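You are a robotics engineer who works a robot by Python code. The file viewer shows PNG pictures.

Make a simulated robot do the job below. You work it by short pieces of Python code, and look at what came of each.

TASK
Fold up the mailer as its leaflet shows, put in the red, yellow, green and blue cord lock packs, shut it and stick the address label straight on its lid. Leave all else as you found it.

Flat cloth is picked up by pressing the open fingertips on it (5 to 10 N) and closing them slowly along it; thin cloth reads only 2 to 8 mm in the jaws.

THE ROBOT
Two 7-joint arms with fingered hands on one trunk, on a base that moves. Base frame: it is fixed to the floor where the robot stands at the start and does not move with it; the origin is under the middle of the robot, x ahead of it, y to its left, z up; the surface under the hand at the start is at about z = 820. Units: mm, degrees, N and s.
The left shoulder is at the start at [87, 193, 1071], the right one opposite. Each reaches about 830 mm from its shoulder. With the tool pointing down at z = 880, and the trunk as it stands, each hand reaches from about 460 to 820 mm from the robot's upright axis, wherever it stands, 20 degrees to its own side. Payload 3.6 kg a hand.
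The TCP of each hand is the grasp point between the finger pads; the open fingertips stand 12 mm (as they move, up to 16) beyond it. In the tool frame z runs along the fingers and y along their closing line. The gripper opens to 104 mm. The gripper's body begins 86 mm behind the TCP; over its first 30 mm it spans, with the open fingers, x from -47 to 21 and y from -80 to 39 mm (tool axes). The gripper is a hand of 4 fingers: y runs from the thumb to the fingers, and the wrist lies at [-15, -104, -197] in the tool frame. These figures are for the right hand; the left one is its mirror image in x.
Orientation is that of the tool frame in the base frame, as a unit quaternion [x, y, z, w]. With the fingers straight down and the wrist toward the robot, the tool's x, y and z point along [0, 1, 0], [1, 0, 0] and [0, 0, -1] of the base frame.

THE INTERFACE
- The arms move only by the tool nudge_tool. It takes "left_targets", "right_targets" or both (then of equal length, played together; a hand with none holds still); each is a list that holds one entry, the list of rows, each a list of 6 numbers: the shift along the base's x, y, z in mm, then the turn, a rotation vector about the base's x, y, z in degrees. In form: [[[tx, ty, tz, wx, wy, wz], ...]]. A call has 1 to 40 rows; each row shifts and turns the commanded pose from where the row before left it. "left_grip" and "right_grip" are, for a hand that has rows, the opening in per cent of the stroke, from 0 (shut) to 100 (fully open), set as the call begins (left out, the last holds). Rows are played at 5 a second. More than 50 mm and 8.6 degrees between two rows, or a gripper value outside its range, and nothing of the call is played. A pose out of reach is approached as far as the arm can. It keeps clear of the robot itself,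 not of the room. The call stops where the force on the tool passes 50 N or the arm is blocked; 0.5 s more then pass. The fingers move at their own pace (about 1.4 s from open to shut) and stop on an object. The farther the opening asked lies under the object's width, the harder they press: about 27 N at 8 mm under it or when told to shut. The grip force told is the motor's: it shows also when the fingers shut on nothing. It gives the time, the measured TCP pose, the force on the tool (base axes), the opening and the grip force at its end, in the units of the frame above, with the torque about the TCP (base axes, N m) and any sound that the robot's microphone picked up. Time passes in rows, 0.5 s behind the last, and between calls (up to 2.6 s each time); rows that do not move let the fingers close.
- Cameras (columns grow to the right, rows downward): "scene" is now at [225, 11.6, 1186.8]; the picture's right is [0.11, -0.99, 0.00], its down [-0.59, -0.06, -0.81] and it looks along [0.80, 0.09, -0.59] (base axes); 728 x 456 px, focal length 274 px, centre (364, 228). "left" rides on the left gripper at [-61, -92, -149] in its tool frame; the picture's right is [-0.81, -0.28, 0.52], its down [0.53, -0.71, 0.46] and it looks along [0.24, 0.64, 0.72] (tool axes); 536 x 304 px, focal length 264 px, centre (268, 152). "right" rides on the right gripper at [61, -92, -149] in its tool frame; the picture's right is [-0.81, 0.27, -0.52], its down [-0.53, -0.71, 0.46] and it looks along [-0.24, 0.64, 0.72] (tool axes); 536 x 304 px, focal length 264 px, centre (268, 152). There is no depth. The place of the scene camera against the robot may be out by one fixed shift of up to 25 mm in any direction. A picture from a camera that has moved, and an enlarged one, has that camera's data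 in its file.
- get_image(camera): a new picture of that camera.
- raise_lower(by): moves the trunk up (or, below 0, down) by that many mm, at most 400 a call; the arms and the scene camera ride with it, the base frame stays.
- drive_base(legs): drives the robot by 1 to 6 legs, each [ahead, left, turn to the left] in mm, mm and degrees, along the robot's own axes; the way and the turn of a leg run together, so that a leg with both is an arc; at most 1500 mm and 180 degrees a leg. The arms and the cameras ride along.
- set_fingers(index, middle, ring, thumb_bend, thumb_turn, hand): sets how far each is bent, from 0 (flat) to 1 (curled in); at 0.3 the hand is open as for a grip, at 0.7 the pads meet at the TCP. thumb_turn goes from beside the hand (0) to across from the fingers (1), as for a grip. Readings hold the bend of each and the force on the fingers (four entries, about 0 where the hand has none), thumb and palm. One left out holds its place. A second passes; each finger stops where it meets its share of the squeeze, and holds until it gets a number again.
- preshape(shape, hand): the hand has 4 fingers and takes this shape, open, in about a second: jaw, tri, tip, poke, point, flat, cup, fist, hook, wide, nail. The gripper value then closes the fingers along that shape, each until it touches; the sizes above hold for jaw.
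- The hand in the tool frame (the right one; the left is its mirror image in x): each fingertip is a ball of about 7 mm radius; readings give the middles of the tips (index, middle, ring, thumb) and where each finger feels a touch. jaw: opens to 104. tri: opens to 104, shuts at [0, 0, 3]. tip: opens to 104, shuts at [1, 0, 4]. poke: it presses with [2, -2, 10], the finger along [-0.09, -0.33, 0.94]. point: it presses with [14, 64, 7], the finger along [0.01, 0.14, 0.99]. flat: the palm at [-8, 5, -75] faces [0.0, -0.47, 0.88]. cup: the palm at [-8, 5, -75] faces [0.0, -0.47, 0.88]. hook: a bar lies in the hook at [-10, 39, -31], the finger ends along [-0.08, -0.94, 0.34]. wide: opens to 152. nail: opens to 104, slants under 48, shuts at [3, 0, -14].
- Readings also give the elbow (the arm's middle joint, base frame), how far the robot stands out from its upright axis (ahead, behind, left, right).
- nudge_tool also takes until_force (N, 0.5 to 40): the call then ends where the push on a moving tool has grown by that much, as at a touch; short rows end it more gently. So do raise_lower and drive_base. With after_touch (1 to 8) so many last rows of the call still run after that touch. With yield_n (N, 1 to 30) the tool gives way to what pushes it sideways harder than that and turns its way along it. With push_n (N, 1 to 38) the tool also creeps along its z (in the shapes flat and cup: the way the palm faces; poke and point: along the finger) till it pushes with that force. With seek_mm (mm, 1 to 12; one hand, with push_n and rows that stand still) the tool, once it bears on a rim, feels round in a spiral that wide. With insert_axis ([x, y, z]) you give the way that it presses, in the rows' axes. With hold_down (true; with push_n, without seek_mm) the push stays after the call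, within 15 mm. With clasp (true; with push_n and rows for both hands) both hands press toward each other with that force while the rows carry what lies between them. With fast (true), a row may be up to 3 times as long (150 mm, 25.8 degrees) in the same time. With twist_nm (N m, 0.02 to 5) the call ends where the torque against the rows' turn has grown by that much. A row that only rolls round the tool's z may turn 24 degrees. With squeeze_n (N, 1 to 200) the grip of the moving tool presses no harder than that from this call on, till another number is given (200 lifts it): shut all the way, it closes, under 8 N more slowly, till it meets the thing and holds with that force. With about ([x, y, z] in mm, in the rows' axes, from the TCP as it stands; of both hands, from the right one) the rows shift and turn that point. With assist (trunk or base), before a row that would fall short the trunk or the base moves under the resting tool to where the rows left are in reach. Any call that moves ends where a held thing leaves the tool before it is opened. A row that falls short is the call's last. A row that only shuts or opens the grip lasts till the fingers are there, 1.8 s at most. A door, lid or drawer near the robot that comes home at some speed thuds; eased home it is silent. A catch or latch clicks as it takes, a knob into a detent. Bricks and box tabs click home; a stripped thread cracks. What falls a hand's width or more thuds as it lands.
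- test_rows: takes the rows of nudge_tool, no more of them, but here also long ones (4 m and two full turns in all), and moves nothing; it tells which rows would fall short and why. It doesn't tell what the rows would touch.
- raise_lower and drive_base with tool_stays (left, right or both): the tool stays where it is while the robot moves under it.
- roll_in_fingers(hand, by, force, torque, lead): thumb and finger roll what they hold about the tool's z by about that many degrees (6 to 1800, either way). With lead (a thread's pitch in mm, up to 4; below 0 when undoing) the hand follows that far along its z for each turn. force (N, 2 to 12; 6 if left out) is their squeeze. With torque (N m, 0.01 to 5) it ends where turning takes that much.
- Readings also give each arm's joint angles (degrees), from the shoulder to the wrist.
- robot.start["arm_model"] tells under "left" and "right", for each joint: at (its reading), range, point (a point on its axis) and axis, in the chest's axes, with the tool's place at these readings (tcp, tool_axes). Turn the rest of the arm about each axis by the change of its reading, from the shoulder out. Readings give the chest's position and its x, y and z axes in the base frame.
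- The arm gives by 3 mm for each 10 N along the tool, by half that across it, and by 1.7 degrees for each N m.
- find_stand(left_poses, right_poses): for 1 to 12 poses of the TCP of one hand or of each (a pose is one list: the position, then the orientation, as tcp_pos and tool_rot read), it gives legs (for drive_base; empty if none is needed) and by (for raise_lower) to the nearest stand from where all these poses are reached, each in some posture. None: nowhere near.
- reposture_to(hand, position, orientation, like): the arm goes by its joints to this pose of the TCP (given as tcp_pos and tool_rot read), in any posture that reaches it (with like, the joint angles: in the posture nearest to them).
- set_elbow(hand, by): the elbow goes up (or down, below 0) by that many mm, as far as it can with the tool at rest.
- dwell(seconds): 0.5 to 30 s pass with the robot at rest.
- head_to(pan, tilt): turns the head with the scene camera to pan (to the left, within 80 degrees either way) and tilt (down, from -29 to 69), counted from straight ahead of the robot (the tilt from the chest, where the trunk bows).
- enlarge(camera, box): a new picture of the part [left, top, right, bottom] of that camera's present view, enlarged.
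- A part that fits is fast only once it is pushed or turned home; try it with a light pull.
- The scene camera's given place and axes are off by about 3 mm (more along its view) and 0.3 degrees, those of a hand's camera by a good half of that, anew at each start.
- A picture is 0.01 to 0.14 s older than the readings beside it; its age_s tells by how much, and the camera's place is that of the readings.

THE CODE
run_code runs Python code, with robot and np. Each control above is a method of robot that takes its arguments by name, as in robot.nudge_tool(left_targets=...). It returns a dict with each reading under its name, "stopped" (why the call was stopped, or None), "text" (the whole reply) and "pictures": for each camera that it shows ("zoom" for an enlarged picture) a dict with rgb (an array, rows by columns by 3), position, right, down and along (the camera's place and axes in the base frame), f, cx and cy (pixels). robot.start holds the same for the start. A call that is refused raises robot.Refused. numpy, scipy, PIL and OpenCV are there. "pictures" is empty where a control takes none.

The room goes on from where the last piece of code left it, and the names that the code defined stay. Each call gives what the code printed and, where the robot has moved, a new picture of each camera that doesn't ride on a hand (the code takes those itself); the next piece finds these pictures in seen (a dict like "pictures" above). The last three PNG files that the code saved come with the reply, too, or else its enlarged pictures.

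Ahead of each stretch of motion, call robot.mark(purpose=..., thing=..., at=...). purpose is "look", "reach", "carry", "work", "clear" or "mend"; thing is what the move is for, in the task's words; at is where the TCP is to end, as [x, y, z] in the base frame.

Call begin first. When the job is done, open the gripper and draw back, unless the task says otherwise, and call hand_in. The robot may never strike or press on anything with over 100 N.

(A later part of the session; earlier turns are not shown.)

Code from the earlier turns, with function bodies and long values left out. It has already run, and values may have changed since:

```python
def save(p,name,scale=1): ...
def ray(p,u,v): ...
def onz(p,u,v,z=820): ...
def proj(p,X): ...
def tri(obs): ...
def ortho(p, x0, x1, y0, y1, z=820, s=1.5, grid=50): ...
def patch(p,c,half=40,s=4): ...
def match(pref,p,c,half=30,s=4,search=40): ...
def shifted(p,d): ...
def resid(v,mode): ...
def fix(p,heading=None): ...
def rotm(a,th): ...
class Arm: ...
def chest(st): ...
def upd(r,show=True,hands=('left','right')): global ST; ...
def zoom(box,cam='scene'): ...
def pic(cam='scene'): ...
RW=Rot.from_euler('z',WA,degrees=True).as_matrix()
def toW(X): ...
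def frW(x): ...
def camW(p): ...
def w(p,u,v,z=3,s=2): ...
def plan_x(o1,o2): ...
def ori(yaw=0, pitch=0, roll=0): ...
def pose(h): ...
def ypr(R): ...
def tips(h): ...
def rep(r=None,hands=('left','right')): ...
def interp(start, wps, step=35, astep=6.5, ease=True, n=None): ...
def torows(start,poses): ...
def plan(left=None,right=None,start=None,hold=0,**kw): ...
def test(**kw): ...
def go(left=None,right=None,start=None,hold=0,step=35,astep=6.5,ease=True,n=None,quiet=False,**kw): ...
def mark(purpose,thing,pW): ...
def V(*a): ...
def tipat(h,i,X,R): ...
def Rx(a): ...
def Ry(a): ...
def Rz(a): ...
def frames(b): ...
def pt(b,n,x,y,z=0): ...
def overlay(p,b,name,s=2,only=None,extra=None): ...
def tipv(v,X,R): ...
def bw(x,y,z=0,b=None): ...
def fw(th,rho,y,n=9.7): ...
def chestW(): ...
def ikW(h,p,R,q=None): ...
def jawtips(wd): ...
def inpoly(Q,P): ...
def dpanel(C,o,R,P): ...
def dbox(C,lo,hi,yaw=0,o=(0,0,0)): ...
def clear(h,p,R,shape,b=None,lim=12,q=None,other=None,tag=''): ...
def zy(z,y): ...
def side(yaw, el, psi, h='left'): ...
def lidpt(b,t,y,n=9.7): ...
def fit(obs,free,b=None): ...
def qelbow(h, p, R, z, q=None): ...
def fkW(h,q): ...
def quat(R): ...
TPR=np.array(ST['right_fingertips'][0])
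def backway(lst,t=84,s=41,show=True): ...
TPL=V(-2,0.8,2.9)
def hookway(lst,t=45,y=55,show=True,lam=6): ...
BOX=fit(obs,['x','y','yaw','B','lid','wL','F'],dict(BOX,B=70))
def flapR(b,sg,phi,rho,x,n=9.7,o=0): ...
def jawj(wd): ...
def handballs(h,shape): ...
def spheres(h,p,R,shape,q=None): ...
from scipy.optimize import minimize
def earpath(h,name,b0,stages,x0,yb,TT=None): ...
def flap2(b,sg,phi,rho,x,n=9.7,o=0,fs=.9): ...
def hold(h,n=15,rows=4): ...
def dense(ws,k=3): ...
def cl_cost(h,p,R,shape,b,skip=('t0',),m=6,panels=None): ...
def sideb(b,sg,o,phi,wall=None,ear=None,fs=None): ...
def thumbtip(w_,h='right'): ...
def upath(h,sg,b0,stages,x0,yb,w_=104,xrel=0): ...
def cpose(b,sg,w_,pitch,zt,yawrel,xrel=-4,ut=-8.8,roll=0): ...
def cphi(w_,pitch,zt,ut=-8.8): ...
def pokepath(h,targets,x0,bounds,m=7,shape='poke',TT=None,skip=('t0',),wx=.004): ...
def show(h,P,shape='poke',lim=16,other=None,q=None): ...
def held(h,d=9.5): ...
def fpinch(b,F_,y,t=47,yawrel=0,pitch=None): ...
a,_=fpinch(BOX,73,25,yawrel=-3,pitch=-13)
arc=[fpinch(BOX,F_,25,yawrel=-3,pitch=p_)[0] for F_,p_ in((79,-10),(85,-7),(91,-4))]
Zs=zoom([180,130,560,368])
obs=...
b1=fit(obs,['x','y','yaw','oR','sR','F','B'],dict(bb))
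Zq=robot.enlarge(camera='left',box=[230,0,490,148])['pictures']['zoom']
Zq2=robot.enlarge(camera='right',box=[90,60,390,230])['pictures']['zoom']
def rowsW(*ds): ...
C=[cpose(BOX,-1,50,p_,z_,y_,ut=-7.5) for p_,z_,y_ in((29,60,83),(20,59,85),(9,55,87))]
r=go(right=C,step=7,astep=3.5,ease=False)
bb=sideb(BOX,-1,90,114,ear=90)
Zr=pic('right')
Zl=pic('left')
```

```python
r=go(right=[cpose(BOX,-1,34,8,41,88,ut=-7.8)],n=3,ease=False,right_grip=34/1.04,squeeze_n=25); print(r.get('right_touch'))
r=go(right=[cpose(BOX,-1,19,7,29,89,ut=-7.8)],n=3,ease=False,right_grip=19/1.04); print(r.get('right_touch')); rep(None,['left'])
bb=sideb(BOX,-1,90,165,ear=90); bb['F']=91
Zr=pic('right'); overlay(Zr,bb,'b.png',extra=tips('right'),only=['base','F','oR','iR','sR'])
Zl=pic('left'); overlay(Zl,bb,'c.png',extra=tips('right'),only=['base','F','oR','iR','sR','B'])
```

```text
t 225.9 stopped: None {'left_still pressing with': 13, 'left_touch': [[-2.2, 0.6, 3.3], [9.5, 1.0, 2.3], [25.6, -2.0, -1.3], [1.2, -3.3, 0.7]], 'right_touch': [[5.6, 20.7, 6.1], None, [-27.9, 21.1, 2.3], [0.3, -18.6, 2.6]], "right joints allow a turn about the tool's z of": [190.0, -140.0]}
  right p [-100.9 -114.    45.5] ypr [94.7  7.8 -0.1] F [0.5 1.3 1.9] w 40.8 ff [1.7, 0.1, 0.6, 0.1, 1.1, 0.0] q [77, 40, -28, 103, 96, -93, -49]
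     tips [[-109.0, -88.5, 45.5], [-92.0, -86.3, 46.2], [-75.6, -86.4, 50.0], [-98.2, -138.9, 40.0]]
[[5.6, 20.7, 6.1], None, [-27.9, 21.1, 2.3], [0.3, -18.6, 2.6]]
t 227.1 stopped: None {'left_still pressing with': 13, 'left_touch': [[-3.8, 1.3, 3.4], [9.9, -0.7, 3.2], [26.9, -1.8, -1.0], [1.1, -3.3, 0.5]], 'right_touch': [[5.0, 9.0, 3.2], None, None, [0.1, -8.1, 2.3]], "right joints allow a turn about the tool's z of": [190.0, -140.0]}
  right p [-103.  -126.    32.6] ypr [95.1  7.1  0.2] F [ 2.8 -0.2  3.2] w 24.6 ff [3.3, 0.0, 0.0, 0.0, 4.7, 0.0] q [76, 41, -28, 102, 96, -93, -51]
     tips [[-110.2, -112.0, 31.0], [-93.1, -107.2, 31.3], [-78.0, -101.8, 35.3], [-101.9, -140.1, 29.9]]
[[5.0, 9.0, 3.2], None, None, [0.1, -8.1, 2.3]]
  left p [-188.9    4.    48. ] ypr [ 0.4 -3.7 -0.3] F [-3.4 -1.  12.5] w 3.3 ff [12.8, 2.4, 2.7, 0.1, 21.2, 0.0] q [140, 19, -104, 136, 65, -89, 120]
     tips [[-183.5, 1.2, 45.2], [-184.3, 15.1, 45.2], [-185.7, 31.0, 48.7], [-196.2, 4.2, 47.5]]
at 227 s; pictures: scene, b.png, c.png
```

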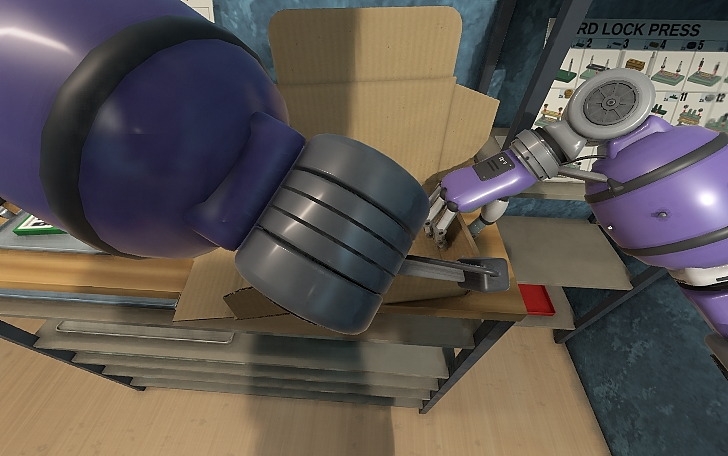

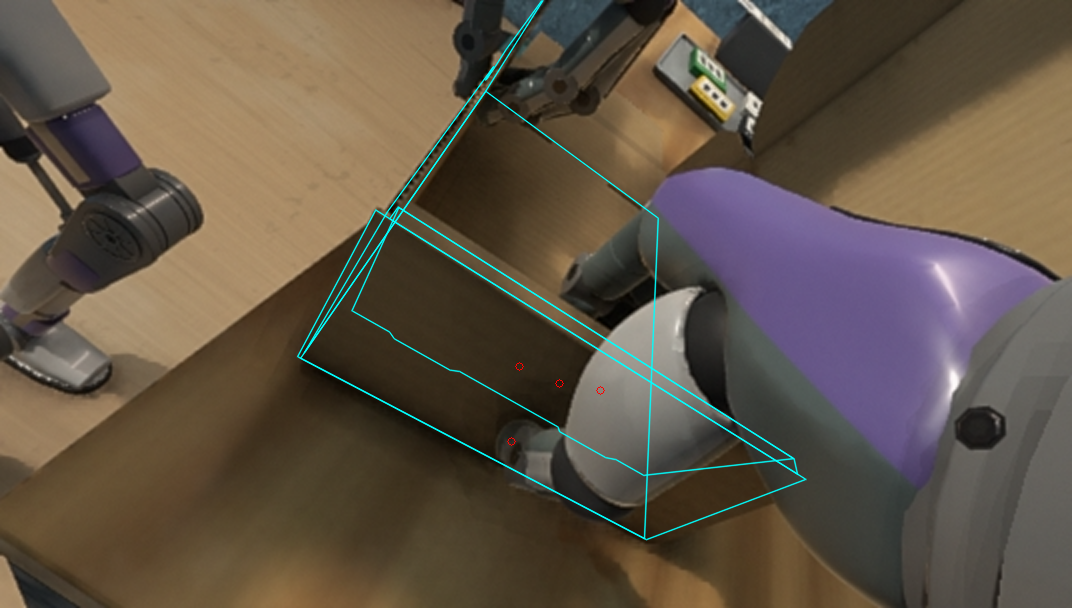

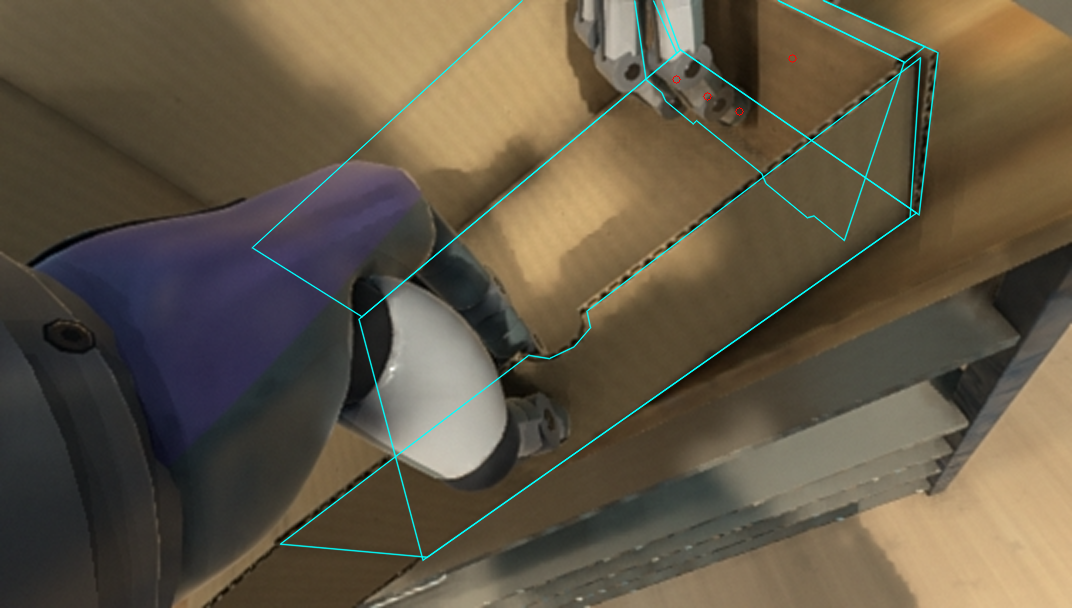

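```python
r=upd(robot.nudge_tool(right_targets=[rowsW((0,-0.5,0),(0,-0.5,0),(0,0,0),(0,0,0),(0,0,0),(0,0,0))],right_grip=0,squeeze_n=25)); rep(r)
print([l for l in r['text'].split('\n') if 'sound' in l.lower() or 'click' in l.lower() or 'heard' in l.lower()])
bb=sideb(BOX,-1,90,180,ear=90); bb['F']=91
Zl=pic('left'); 
Zq=robot.enlarge(camera='left',box=[260,0,490,130])['pictures']['zoom']; save(Zq,'c.png',2)
Zq2=zoom([420,170,520,300]); save(Zq2,'a.png',2)
```

```text
t 228.9 stopped: None {'left_mean force': [-2.12, 0.14, 12.44], 'left_still pressing with': 13, 'left_touch': [[-5.3, 0.7, 3.5], [10.0, -1.1, 1.9], [27.5, -2.1, -1.1], [0.7, -3.2, 1.1]], 'right_mean force': [1.21, -3.15, 3.94], 'right_touch': [[5.2, 4.4, 2.0], [-10.9, 5.4, 1.2], None, [0.0, -4.4, 2.3]], "right joints allow a turn about the tool's z of": [190.0, -140.0]}
  left p [-188.5    3.7   48. ] ypr [ 0.6 -3.7 -0.3] F [-1.6 -1.  14.1] w 3.0 ff [15.4, 2.1, 1.5, 0.0, 21.0, 0.0] q [140, 19, -104, 136, 64, -89, 120]
     tips [[-183.6, -1.0, 44.7], [-183.0, 14.1, 45.7], [-186.1, 31.1, 49.5], [-196.7, 4.4, 47.3]]
  right p [-103.2 -127.6   32.1] ypr [95.1  7.   0.2] F [ 1.2 -4.1  4.5] w 11.4 ff [11.3, 4.2, 0.3, 0.0, 20.5, 0.0] q [76, 42, -28, 102, 96, -94, -51]
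     tips [[-108.6, -118.8, 30.4], [-93.5, -117.3, 31.2], [-78.0, -113.2, 34.5], [-102.5, -136.4, 30.2]]
[]
at 229 s; pictures: scene, c.png, a.png
```

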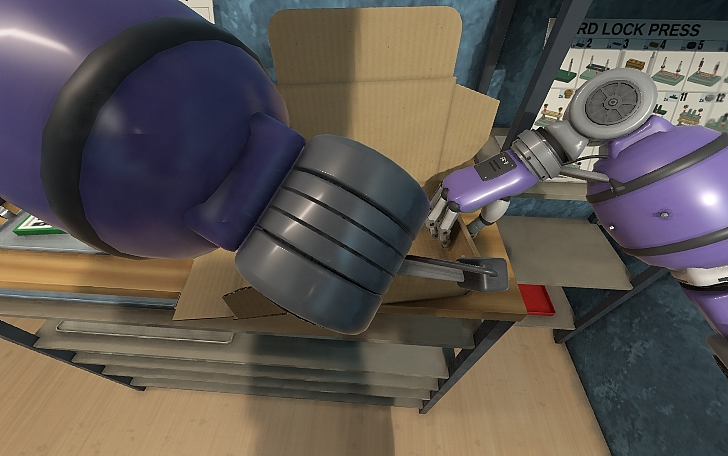

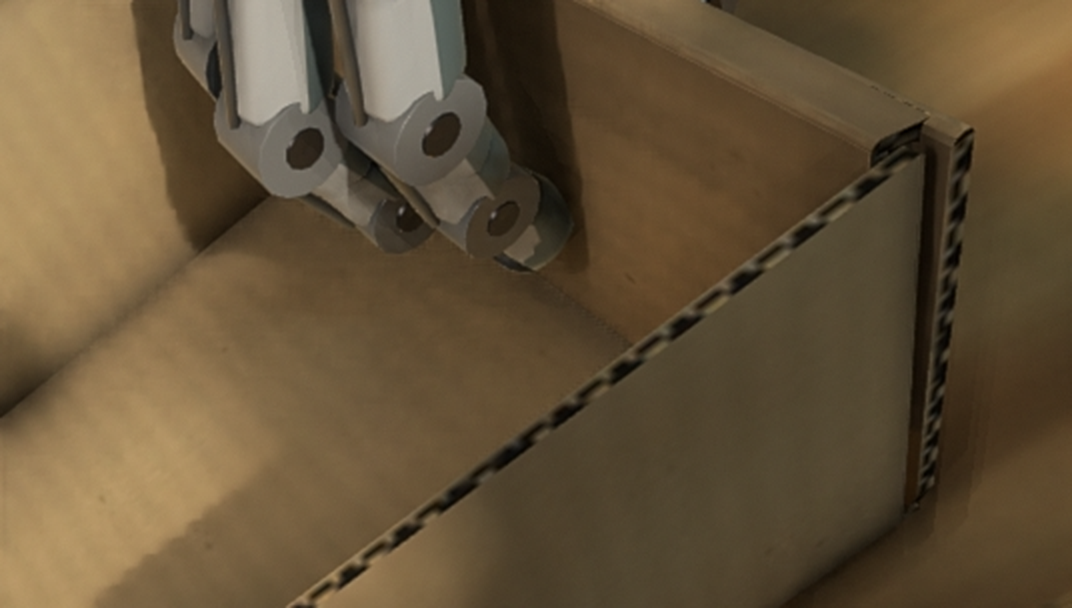

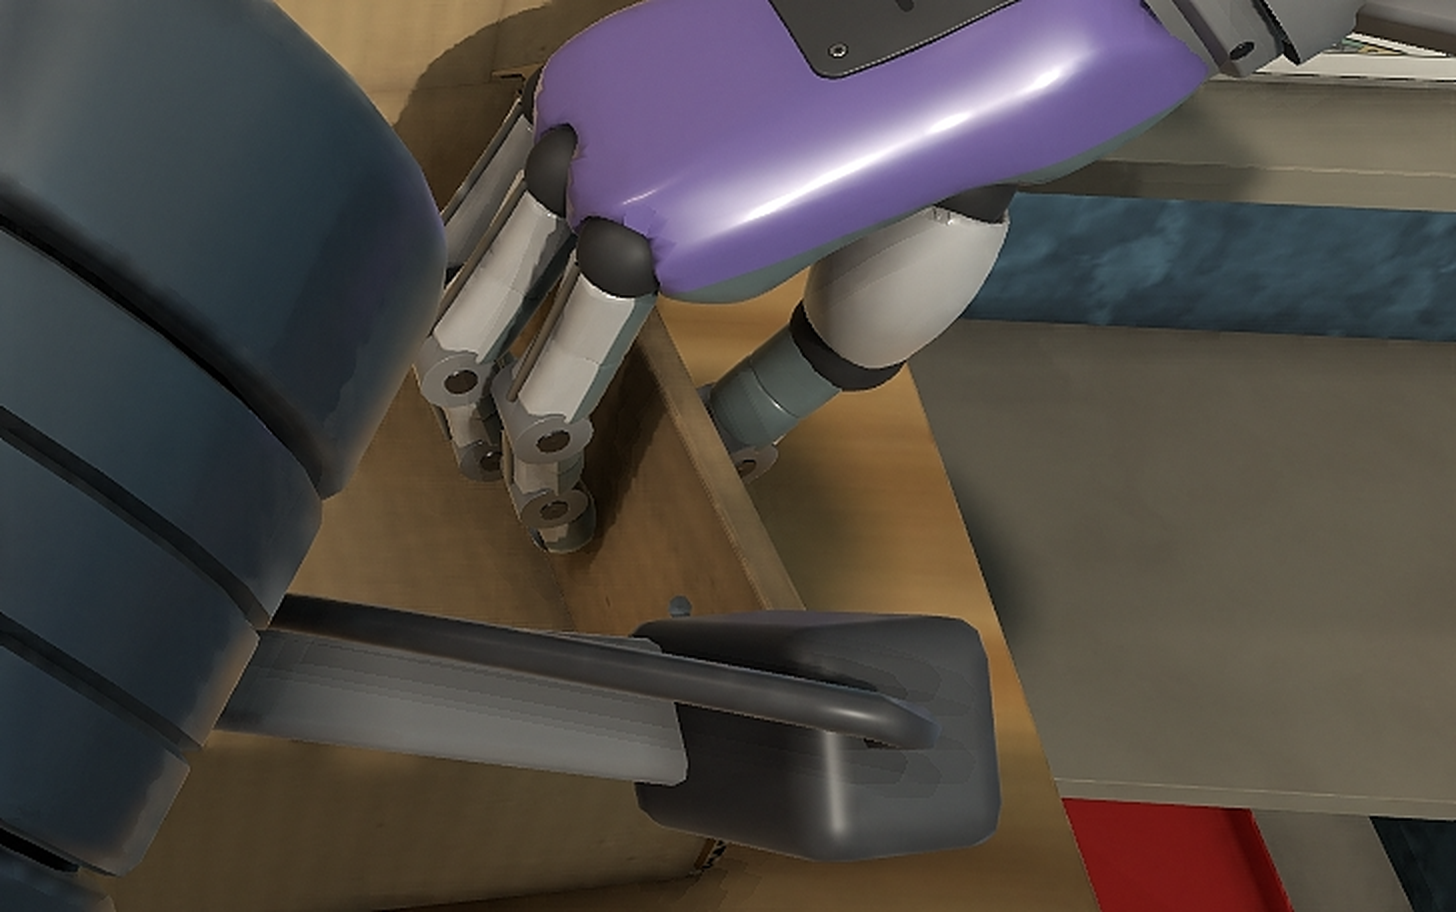

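```python
print(r['text'][-900:])
Zq=zoom([425,235,485,275]); overlay(Zq,bb,'a.png',only=['base'],extra=[bw(x,-y,2.7) for x in(-24.7,-56,24.7,56) for y in (112.5,)])
Zq2=robot.enlarge(camera='left',box=[320,30,420,90])['pictures']['zoom']; overlay(Zq2,bb,'c.png',only=['base'],extra=[bw(x,-y,2.7) for x in(-24.7,-56,24.7,56) for y in (112.5,)])
Zq3=robot.enlarge(camera='right',box=[150,60,450,230])['pictures']['zoom']; save(Zq3,'b.png',2)
```

```text
0.0]
right_contact_force: [0.6, -4.2, 4.5]
right_mean force: [1.21, -3.15, 3.94]
right_ft_torque: [-0.07, 0.0, 0.01]
right_gripper_width: 11.4
right_finger_force: 25.1
right_shape: jaw
right_bend: [0.7, 0.7, 0.68, 0.66, 1.0]
right_finger forces: [11.3, 4.2, 0.3, 0.0, 20.5, 0.0]
right_fingertips: [[4.6, 9.0, 2.8], [-10.6, 9.2, 2.0], [-26.4, 12.3, -1.0], [0.1, -9.0, 0.8]]
right_touch: [[5.2, 4.4, 2.0], [-10.9, 5.4, 1.2], -, [0.0, -4.4, 2.3]]
right_joint angles: [75.9, 41.5, -27.8, 102.2, 96.3, -93.5, -51.4]
right_elbow: [59.6, -910.4, 912.8]
right joints allow a turn about the tool's z of: [190.0, -140.0]
trunk travel left (down, up): [-304.0, 232.0]
robot x, y, heading: [-139.1, -479.1, -9.6]
stands out: [552.0, 284.0, 338.0, 467.0]
chest position: [-72.2, -492.6, 1088.1]
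chest axes: [[0.8185, -0.1376, -0.5578], [0.1659, 0.9861, 0.0002], [0.55, -0.0928, 0.83]]
head pan, tilt: [0.0, 48.0]
at 229 s; pictures: a.png, c.png, b.png
```

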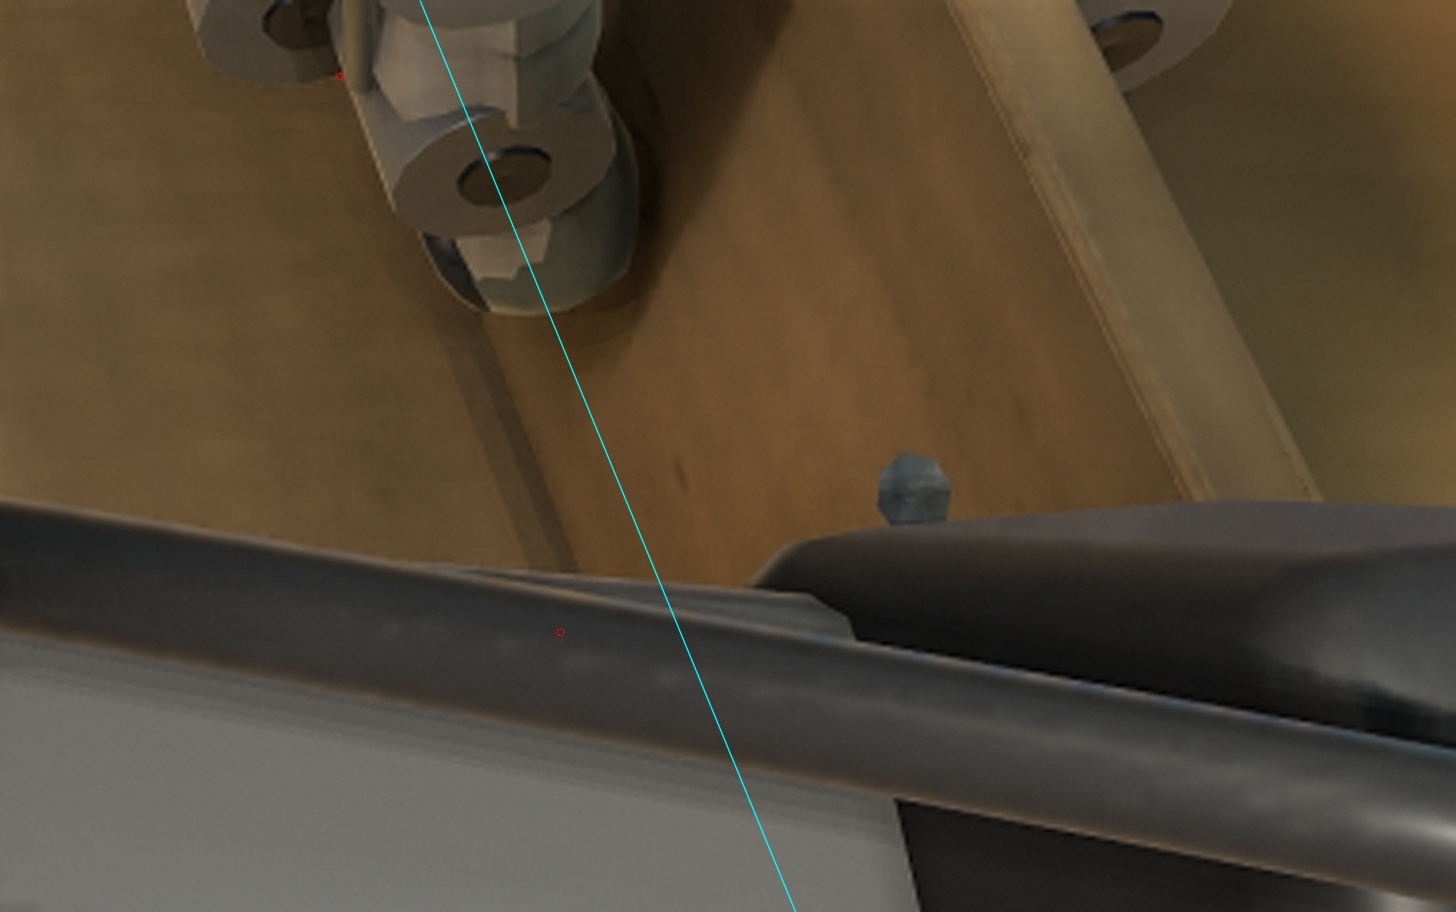

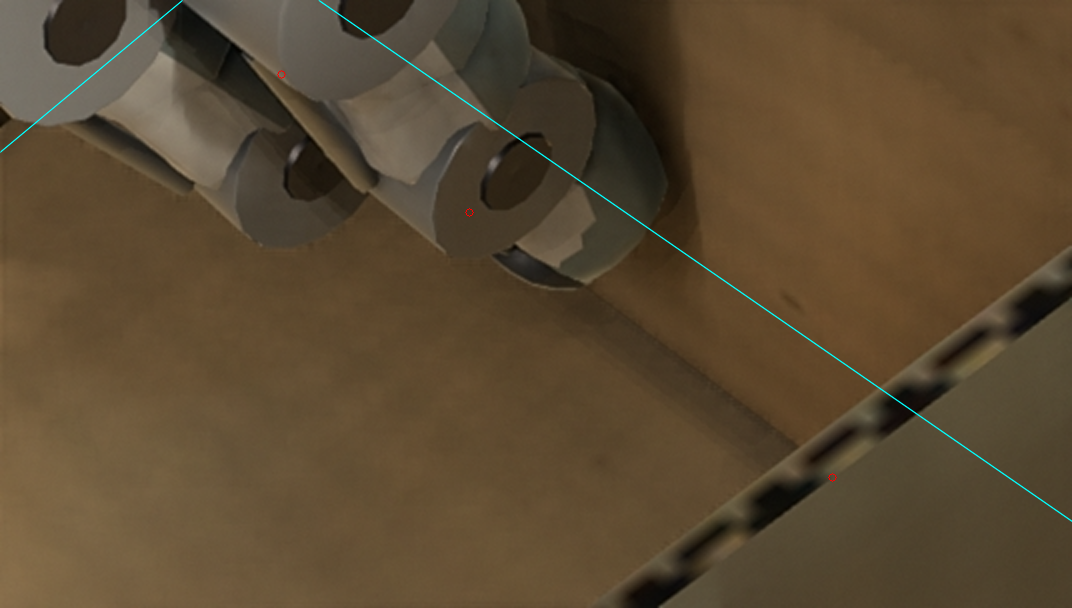

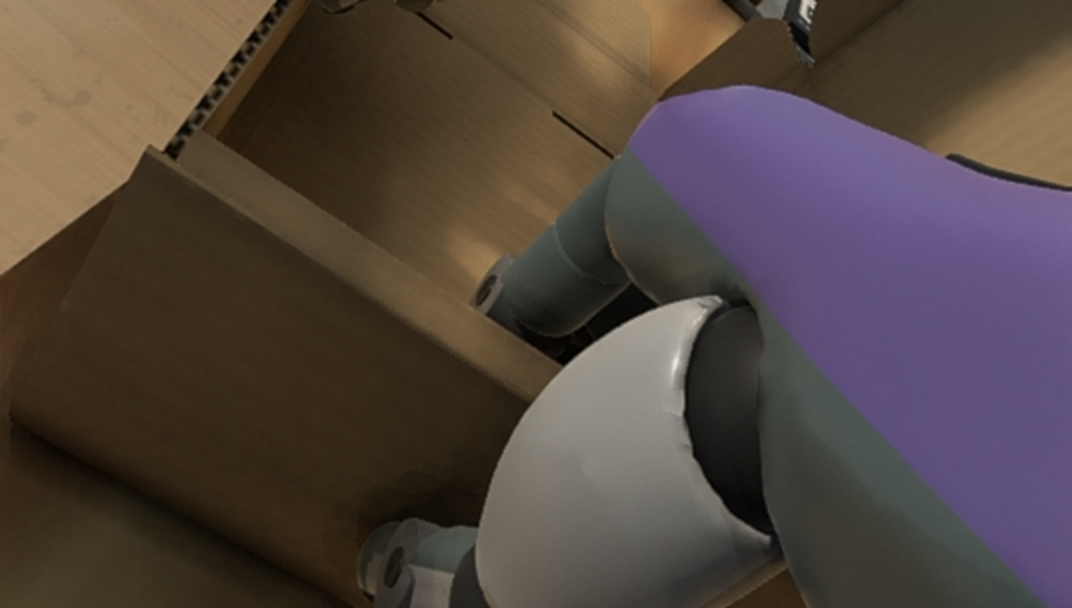

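```python
def snd(r): 
    x=[l for l in r['text'].split('\n') if any(k in l.lower() for k in('sound','click','heard','thud','microph'))]
    if x: print('SOUND',x)
_upd=upd
def upd(r,*a,**k):
    snd(r); return _upd(r,*a,**k)
mark('work','mailer right tabs',pose('right')[0])
r=upd(robot.nudge_tool(right_targets=[rowsW((0,-0.5,0),(0,-0.5,0),(0,0,0),(0,0,0),(0,0,0),(0,0,0))],right_grip=0,squeeze_n=200,push_n=14)); rep(r)
print(r['right_fingertips'],r['right_finger_force'])
```

```text
t 230.3 stopped: None {'left_mean force': [0.09, 1.05, 12.25], 'left_still pressing with': 13, 'left_touch': [[-8.3, 2.6, 3.9], [11.5, 0.3, 2.9], [26.9, -1.8, -1.1], [0.2, -2.0, 0.5]], 'right_mean force': [-0.65, -5.44, 13.06], 'right_touch': [[4.1, 4.6, 2.3], [-11.0, 5.2, 1.0], [-27.0, 5.8, -2.2], [-0.2, -5.1, 2.0]], "right joints allow a turn about the tool's z of": [190.0, -140.0]}
  left p [-188.4    5.1   47.1] ypr [ 0.7 -3.6 -0.2] F [ 0.1  1.1 11.8] w 3.1 ff [14.4, 2.5, 2.5, 0.1, 19.4, 0.0] q [140, 19, -104, 136, 64, -89, 121]
     tips [[-182.4, -3.2, 42.4], [-183.0, 15.6, 44.8], [-186.0, 33.7, 48.0], [-195.5, 5.4, 46.4]]
  right p [-102.4 -127.2   32.6] ypr [95.2  7.1  0. ] F [-1.2 -4.8 12.6] w 10.4 ff [13.4, 5.7, 1.8, 0.0, 25.8, 0.0] q [76, 42, -28, 102, 96, -93, -52]
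     tips [[-107.6, -117.8, 31.0], [-92.7, -116.5, 31.7], [-76.6, -114.6, 34.1], [-100.6, -135.1, 30.5]]
[[4.4, 9.5, 2.8], [-10.6, 9.6, 2.1], [-26.8, 10.3, -0.2], [-1.0, -8.2, 1.1]] 27.0
at 230 s; pictures: scene
```

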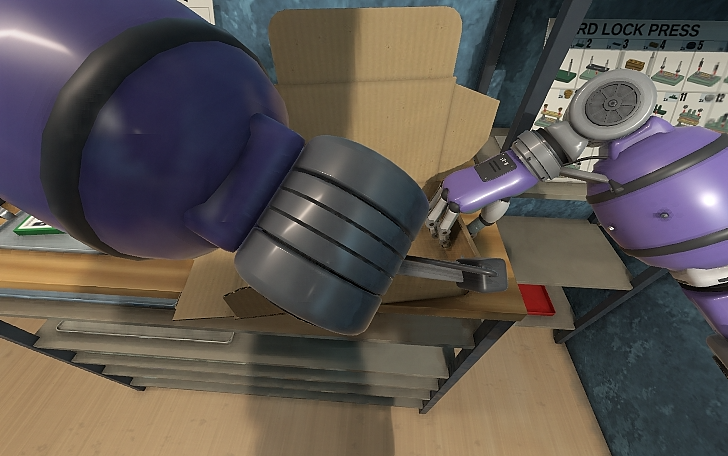

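```python
r=upd(robot.nudge_tool(right_targets=[rowsW((0,1,2),(0,1,2),(0,0,0),(0,0,0))],right_grip=21)); rep(r)
print(r['right_fingertips'],r['right_finger_force'],r.get('right_touch'))
Zq=robot.enlarge(camera='left',box=[260,0,490,130])['pictures']['zoom']; save(Zq,'c.png',2)
Zq2=zoom([420,170,520,300]); save(Zq2,'a.png',2)
```

```text
t 232.1 stopped: None {'left_mean force': [-1.28, 1.23, 12.29], 'left_still pressing with': 13, 'left_touch': [[-8.3, 1.1, 4.6], [10.7, -0.5, 3.2], [26.8, -1.9, -1.0], [0.1, -1.1, 0.9]], 'right_mean force': [-0.26, -1.37, 0.38], 'right_touch': [None, None, None, [-1.5, -10.5, 2.4]], "right joints allow a turn about the tool's z of": [190.0, -140.0]}
  left p [-188.2    5.2   46.9] ypr [ 0.7 -3.8 -0.2] F [-1.6  1.4 12.7] w 3.1 ff [14.7, 2.4, 2.0, 0.1, 20.4, 0.0] q [140, 19, -104, 136, 64, -89, 121]
     tips [[-184.0, -2.5, 43.2], [-182.8, 15.7, 44.6], [-185.8, 33.9, 47.8], [-195.3, 5.5, 46.3]]
  right p [-103.3 -122.    30.2] ypr [95.2  7.1  0. ] F [ 0.2 -1.3  0.1] w 23.9 ff [0.1, 0.1, 0.1, 0.0, 1.3, 0.1] q [76, 41, -28, 103, 96, -93, -51]
     tips [[-108.2, -108.1, 29.1], [-93.5, -107.5, 30.6], [-77.3, -104.0, 32.9], [-100.2, -138.6, 26.7]]
[[3.6, 14.0, 2.9], [-11.1, 13.5, 1.3], [-27.5, 15.7, -0.8], [-1.6, -17.2, 1.4]] 0.0 [None, None, None, [-1.5, -10.5, 2.4]]
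at 232 s; pictures: scene, c.png, a.png
```

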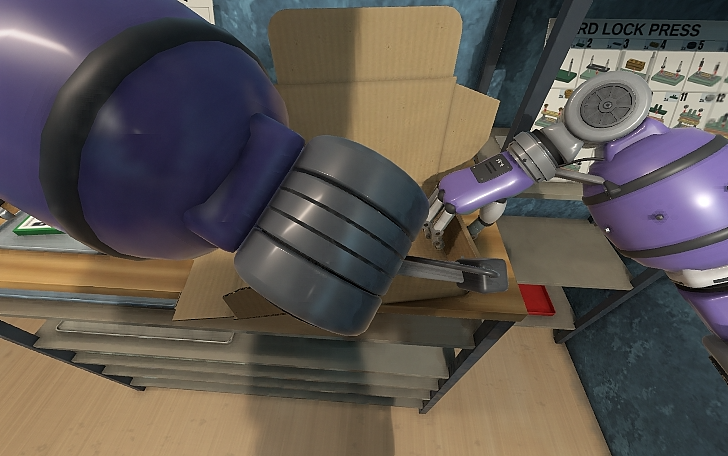

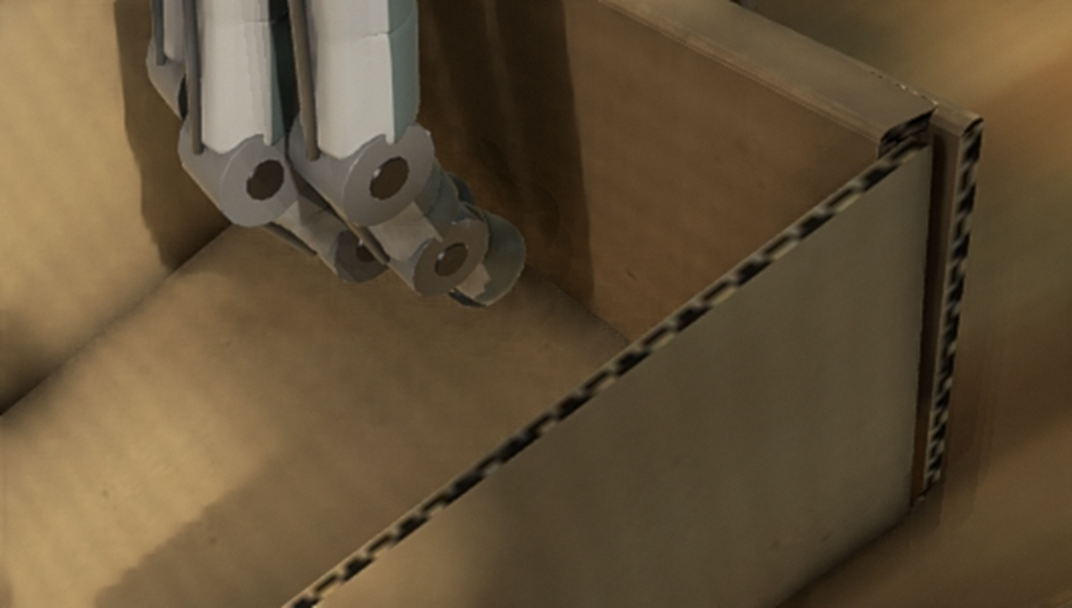

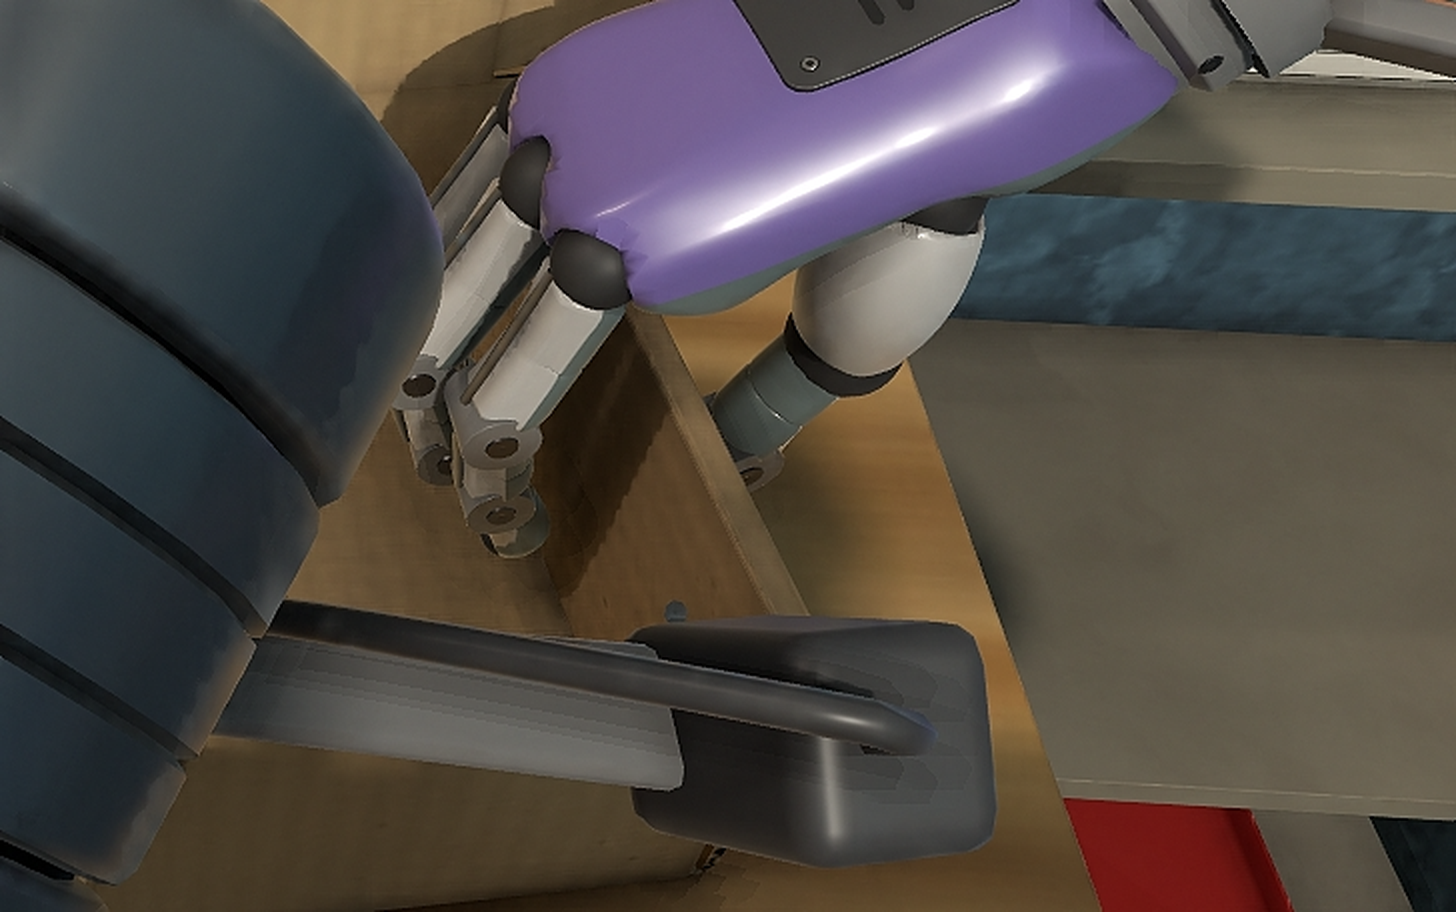

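```python
BOX.update(oR=90,sR=90,iR=90,eFR=90,eBR=90,F=86,B=83,lid=1,wL=19)
def rotb(b,da,c,d=(0,0)):
    v=Rz(da)@V(b['x']-c[0],b['y']-c[1],0); return dict(b,x=c[0]+v[0]+d[0],y=c[1]+v[1]+d[1],yaw=b['yaw']+da)
def edge(P): 
    v=Rz(4.35)@(V(P[0],P[1],0)-V(-207.3,-213.7,0)); return v[0]
SH={'left':V(-485,207,250),'right':V(-485,-179,250)}
def wrist(h,p,R): return p+R@V(15 if h=='left' else -15,-104,-197)
def reachcost(h,p,R,lo=285,hi=545):
    d=np.linalg.norm(wrist(h,p,R)-SH[h]); return .05*(max(0,lo-d)**2+max(0,d-hi)**2)
def optpath(h,targets,x0,bounds,mkR,shape='poke',TT=None,skip=('t0',),m=7,wx=.003,wp=.01):
    TT=(TPR if h=='right' else TPL) if TT is None else TT; out=[]; x=np.array(x0,float)
    for X,b in targets:
        xp=x.copy(); mk=lambda v: tipv(TT,X,mkR(v))
        def f(v):
            p,R=mk(v); return cl_cost(h,p,R,shape,b,skip=skip,m=m)+reachcost(h,p,R)+wp*((v-xp)**2).sum()+wx*((v-np.array(x0))**2).sum()
        x=minimize(f,x,method='L-BFGS-B',bounds=bounds,options=dict(eps=.3,maxfun=400)).x
        out.append((mk(x),b,x.copy(),X))
    return out
pl=pose('left')[0]
qseed=np.array([60,41,-10,105,115,-70,-50.])
for da in (0,8):
    b=rotb(BOX,da,pl); print('==',da,{k:round(b[k],1) for k in('x','y','yaw')},'edge: spine front/mid',edge(pt(b,'oL',-50,75)),edge(pt(b,'oL',0,75)),'flap',edge(pt(b,'iL',-50,58)),'floor',edge(bw(0,0,0,b)))
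    tg=[flap2(b,1,phi,58,x,8.8) for phi,x in((0,-52),(15,-50),(40,-45),(70,-35),(105,-25))]
    P=optpath('left',tg,[-60,10,45],[(-90,-30),(-25,35),(0,100)],lambda v: side(*v,'left'))
    show('left',P,q=qseed)
    tg=[]
    for o,phi,pan,rho,x in[(0,48,'i',8,-45),(10,56,'o',74,-45),(25,50,'o',68,-42),(45,46,'o',64,-30),(70,46,'o',60,-15),(90,46,'o',57,-5)]:
        bb=sideb(dict(b,eFL=67,eBL=67),1,o,phi); tg.append((pt(bb,pan+'L',x,rho,-8.8),bb))
    U_=optpath('left',tg,[b['yaw']-78,62,0],[(-90,-50),(35,80),(-25,25)],lambda v: ori(*v),shape=104,TT=thumbtip(104),skip=('t3',))
    show('left',U_,shape=104,q=qseed)
```

```text
== 0 {'x': np.float64(-111.1), 'y': np.float64(-10.6), 'yaw': 6.4} edge: spine front/mid -5.261432365513019 43.85666390842512 flap -17.322250676043158 floor 80.54399030417729
[-36.  35.  27.][-192.  243.   -7.] l p [-194, 246, -7] q [-11, 14, 25, 135, 105, -28, -55]  t0/iL:-7 f0/iL:-2 th/iL:5 t3/iL:6 f1/iL:10 t0/table:13 t1/iL:14
[-30.  35.   7.][-190.  243.    9.] l p [-192, 246, 10] q [-8, 13, 29, 135, 109, -36, -71]  t0/iL:-7 f0/iL:-3 th/iL:5 t3/iL:5 f1/iL:9 t1/iL:13 t0/table:13
[-35.  34.   2.][-184.  235.   35.] l p [-185, 238, 36] q [-4, 19, 31, 134, 112, -41, -70]  f0/iL:-8 t0/iL:-5 f1/iL:8 t3/iL:8 th/iL:11 t1/iL:15
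[-51.  11.  17.][-171.  212.   58.] l p [-172, 215, 57] q [8, 11, 26, 120, 134, -55, -78]  t0/iL:-1 f0/iL:6
[-53.  10.  23.][-157.  175.   65.] l p [-158, 179, 64] q [8, 11, 19, 124, 130, -46, -72]  t0/iL:-1 f0/iL:13 th/iL:14
[-56.  72.   6.][-180.  196.    5.] l p [-176, 179, 62] q [13, 19, 22, 121, 129, -62, -88]  t3/iL:-1 t3/table:-1 t3/sL:3 th/iL:6 t3/oL:9 th/table:12
[-50.  78.  10.][-178.  179.    6.] l p [-179, 165, 63] q [11, 11, 21, 122, 129, -63, -98]  t3/table:-2 t3/oL:-1 t3/sL:1 t3/iL:4 th/sL:6 th/iL:6 th/oL:8 th/table:10
[-61.  80.   7.][-174.  170.   22.] l p [-176, 160, 80] q [18, 16, 18, 118, 134, -67, -91]  t3/oL:-1 t3/sL:3 th/oL:7 th/sL:7 t3/iL:7 th/iL:8 t3/table:15
[-63.  76.   5.][-160.  158.   40.] l p [-159, 145, 98] q [22, 21, 15, 120, 130, -61, -83]  t3/oL:-1 t3/sL:6 th/oL:9 th/sL:9 t3/iL:11 th/iL:12 f0/iL:12 f1/iL:14
[-65.  73.   4.][-143.  137.   55.] l p [-140, 121, 112] q [27, 25, 9, 121, 125, -55, -76]  t3/eFL:-7 t3/oL:-1 t3/sL:11 th/eFL:13 th/oL:14 t0/iL:14 th/sL:15 t1/iL:15
[-67.  70.   3.][-131.  118.   58.] l p [-126, 101, 115] q [32, 27, 4, 120, 121, -52, -72]  t3/oL:-1 t3/eFL:10 t3/sL:13
== 8 {'x': np.float64(-109.6), 'y': np.float64(0.3), 'yaw': 14.4} edge: spine front/mid -29.33251166790047 18.006375720413388 flap -50.09428884920384 floor 81.1608049137734
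[-69.  35.  26.][-225.  240.   -7.] l p [-225, 243, -7] q [-2, 30, 30, 119, 127, -61, -65]  t0/iL:-7 f0/iL:-2 f1/iL:7 th/iL:7 t3/iL:10 t1/iL:13 f2/iL:15
[-49.  35.  14.][-223.  240.    9.] l p [-224, 244, 10] q [-8, 19, 34, 129, 121, -51, -71]  t0/iL:-7 f0/iL:-4 th/iL:7 f1/iL:8 t3/iL:8 t1/iL:13
[-57.  -9.  27.][-216.  233.   35.] l p [-216, 236, 33] q [8, 4, 26, 105, 152, -73, -80]  t0/iL:0 f0/iL:5
[-58.  -5.  31.][-200.  212.   58.] l p [-201, 215, 56] q [6, 6, 23, 114, 148, -62, -74]  t0/iL:-1 f0/iL:12
[-59.  -2.  34.][-181.  178.   65.] l p [-182, 181, 63] q [6, 7, 18, 119, 142, -52, -71]  t0/iL:-1 th/iL:14 f0/iL:15
[-65.  69.  -0.][-206.  195.    5.] l p [-198, 179, 61] q [12, 24, 21, 120, 132, -66, -81]  t3/iL:-1 t3/sL:3 th/iL:7 t3/oL:9
[-65.  70.  -1.][-202.  179.    6.] l p [-194, 162, 62] q [13, 24, 19, 121, 130, -64, -80]  t3/oL:-1 t3/sL:1 t3/iL:4 th/sL:7 th/iL:7 th/oL:11
[-66.  73.  -1.][-197.  171.   22.] l p [-190, 157, 79] q [16, 23, 18, 121, 132, -64, -79]  t3/oL:-1 t3/sL:2 t3/iL:6 th/sL:7 th/iL:7 th/oL:8
[-66.  70.  -1.][-182.  160.   40.] l p [-174, 144, 97] q [19, 26, 15, 124, 128, -58, -74]  t3/oL:-1 t3/sL:5 th/sL:8 th/oL:9 t3/iL:10 th/iL:11 f0/iL:14 f1/iL:16
[-65.  68.  -1.][-162.  142.   55.] l p [-153, 124, 110] q [24, 29, 10, 125, 123, -52, -68]  t3/eFL:-7 t3/oL:-1 t2/iL:10 t3/sL:11 th/eFL:13 th/oL:13 t1/iL:13 th/sL:14 t0/iL:14
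[-65.  67.  -1.][-147.  125.   58.] l p [-137, 106, 113] q [29, 30, 5, 125, 119, -48, -65]  t3/oL:-1 t3/eFL:10 t3/sL:13
at 232 s; pictures: none, as the robot has not moved
```

```python
b=rotb(BOX,8,pl)
tg=[flap2(b,1,phi,58,x,8.8) for phi,x in((0,-52),(15,-50),(40,-45),(70,-35),(105,-25))]
P=optpath('left',tg,[-55,-12,45],[(-90,-30),(-25,12),(0,100)],lambda v: side(*v,'left'))
show('left',P,q=qseed)
HR=optpath('right',[(pt(b,'oL',12,42,8.4),tg[-1][1])],[55,12,0],[(20,85),(0,25),(-22,22)],lambda v: ori(*v),m=12)
show('right',HR,other=spheres('left',*P[-1][0],'poke',qseed),lim=25)
```

```text
[-55. -25.  84.][-225.  240.   -7.] l p [-226, 241, -11] q [-5, 4, 17, 109, 158, -51, -41]  t0/iL:-1 f0/iL:2 th/iL:11 t3/iL:15
[-55. -25.  80.][-223.  240.    9.] l p [-224, 242, 6] q [-5, 3, 18, 111, 158, -51, -43]  t0/iL:-1 f0/iL:6 th/iL:14
[-55. -22.  72.][-216.  233.   35.] l p [-217, 234, 32] q [-4, 1, 20, 115, 156, -49, -48]  t0/iL:-1 f0/iL:11
[-55. -20.  65.][-200.  212.   58.] l p [-201, 214, 55] q [-1, 0, 18, 119, 152, -46, -52]  t0/iL:-1 f0/iL:15
[-55. -18.  60.][-181.  178.   65.] l p [-182, 180, 62] q [2, -3, 14, 120, 147, -44, -57]  t0/iL:-1 th/iL:8 f0/iL:15
[51. 18. 14.][-139.  161.   10.] r p [-138, 159, 12] q [65, 11, -48, 119, 33, -71, 21]  t0/oL:1 t0/table:3 arm/F:7 f0/iL:12 f0/oL:18 f1/iL:18 f0/table:19 th/oL:20 flange/F:21 th/table:21 t0/iL:22 palm/iL:22
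at 232 s; pictures: none, as the robot has not moved
```

```python
p0,R0=pose('right')
tgt=(V(-106,-132,122),ori(85,10,2))
mark('clear','mailer right side wall',tgt[0])
r=go(right=[(p0+V(0,-6,25),R0),(p0+V(0,-10,62),R0),tgt],right_grip=36,step=25)
r=upd(robot.preshape(shape='poke',hand='right'))
Zq=robot.enlarge(camera='left',box=[260,0,490,130])['pictures']['zoom']; save(Zq,'c.png',2)
Zq2=zoom([420,170,520,300]); save(Zq2,'a.png',2)
```

```text
t 233.7 stopped: None {'left_still pressing with': 13, 'left_touch': [[-6.9, 0.8, 4.1], [9.9, -0.9, 1.5], [27.1, -2.0, -0.5], [-0.8, -3.0, 1.3]], "right joints allow a turn about the tool's z of": [190.0, -140.0]}
  right p [-106.8 -133.6  122.8] ypr [85.   9.9  2.3] F [-0.7 -0.2  0.5] w 36.3 ff [0.1, 0.1, 0.0, 0.0, 0.0, 0.0] q [83, 44, -22, 107, 102, -95, -34]
     tips [[-110.5, -107.8, 123.2], [-93.2, -109.8, 122.3], [-77.6, -110.3, 126.0], [-109.7, -160.0, 114.9]]
Traceback (most recent call last):
  File "code131", line 8, in <module>
    Zq2=zoom([420,170,520,300]); save(Zq2,'a.png',2)
  File "code12", line 4, in zoom
    return fix(p) if cam=='scene' else p
           ~~~^^^
  File "code9", line 6, in fix
    return shifted(p,Rot.from_euler('z',h,degrees=True).apply(SH))
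                     ~~~~~~~~~~~~~~~~~~~~~~~~~~~~~~~~~~~~~~~~^^^^
IndexError: tuple index out of range
at 235 s; pictures: scene, c.png
```

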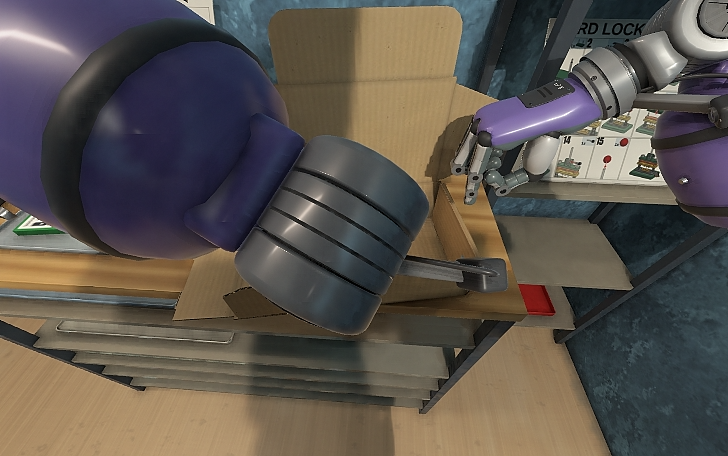

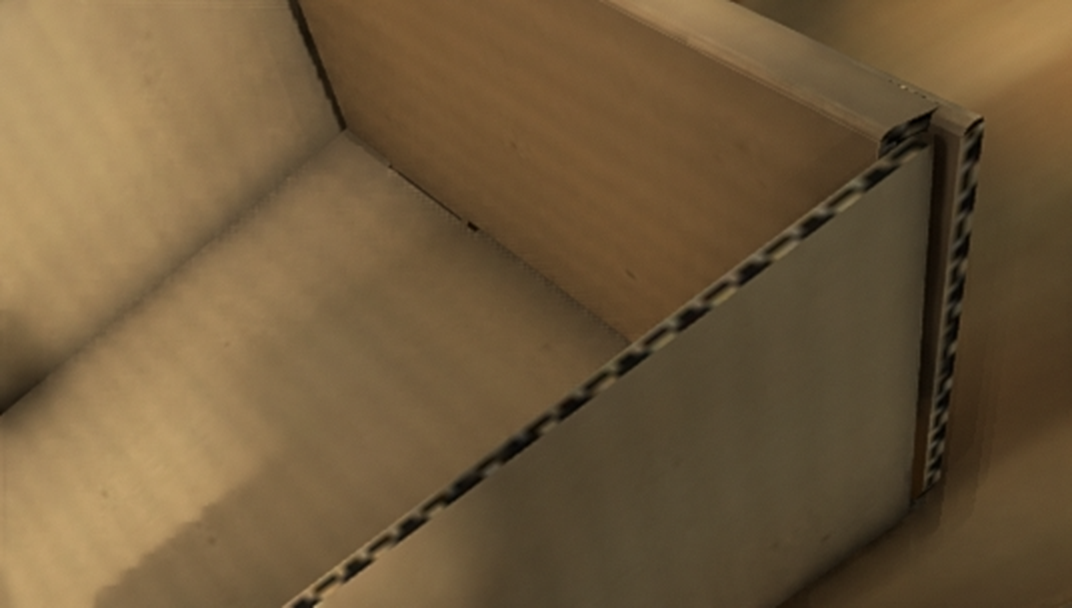

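```python
SHO=SH; SH=np.array([-4.6,-10,0.2])
def reachcost(h,p,R,lo=285,hi=545):
    d=np.linalg.norm(wrist(h,p,R)-SHO[h]); return .05*(max(0,lo-d)**2+max(0,d-hi)**2)
Zq=robot.enlarge(camera='left',box=[320,15,400,65])['pictures']['zoom']; save(Zq,'c.png',2)
Zq2=zoom([415,175,505,275]); overlay(Zq2,BOX,'a.png',only=['oR','base'])
```

```text
at 235 s; pictures: c.png, a.png
```

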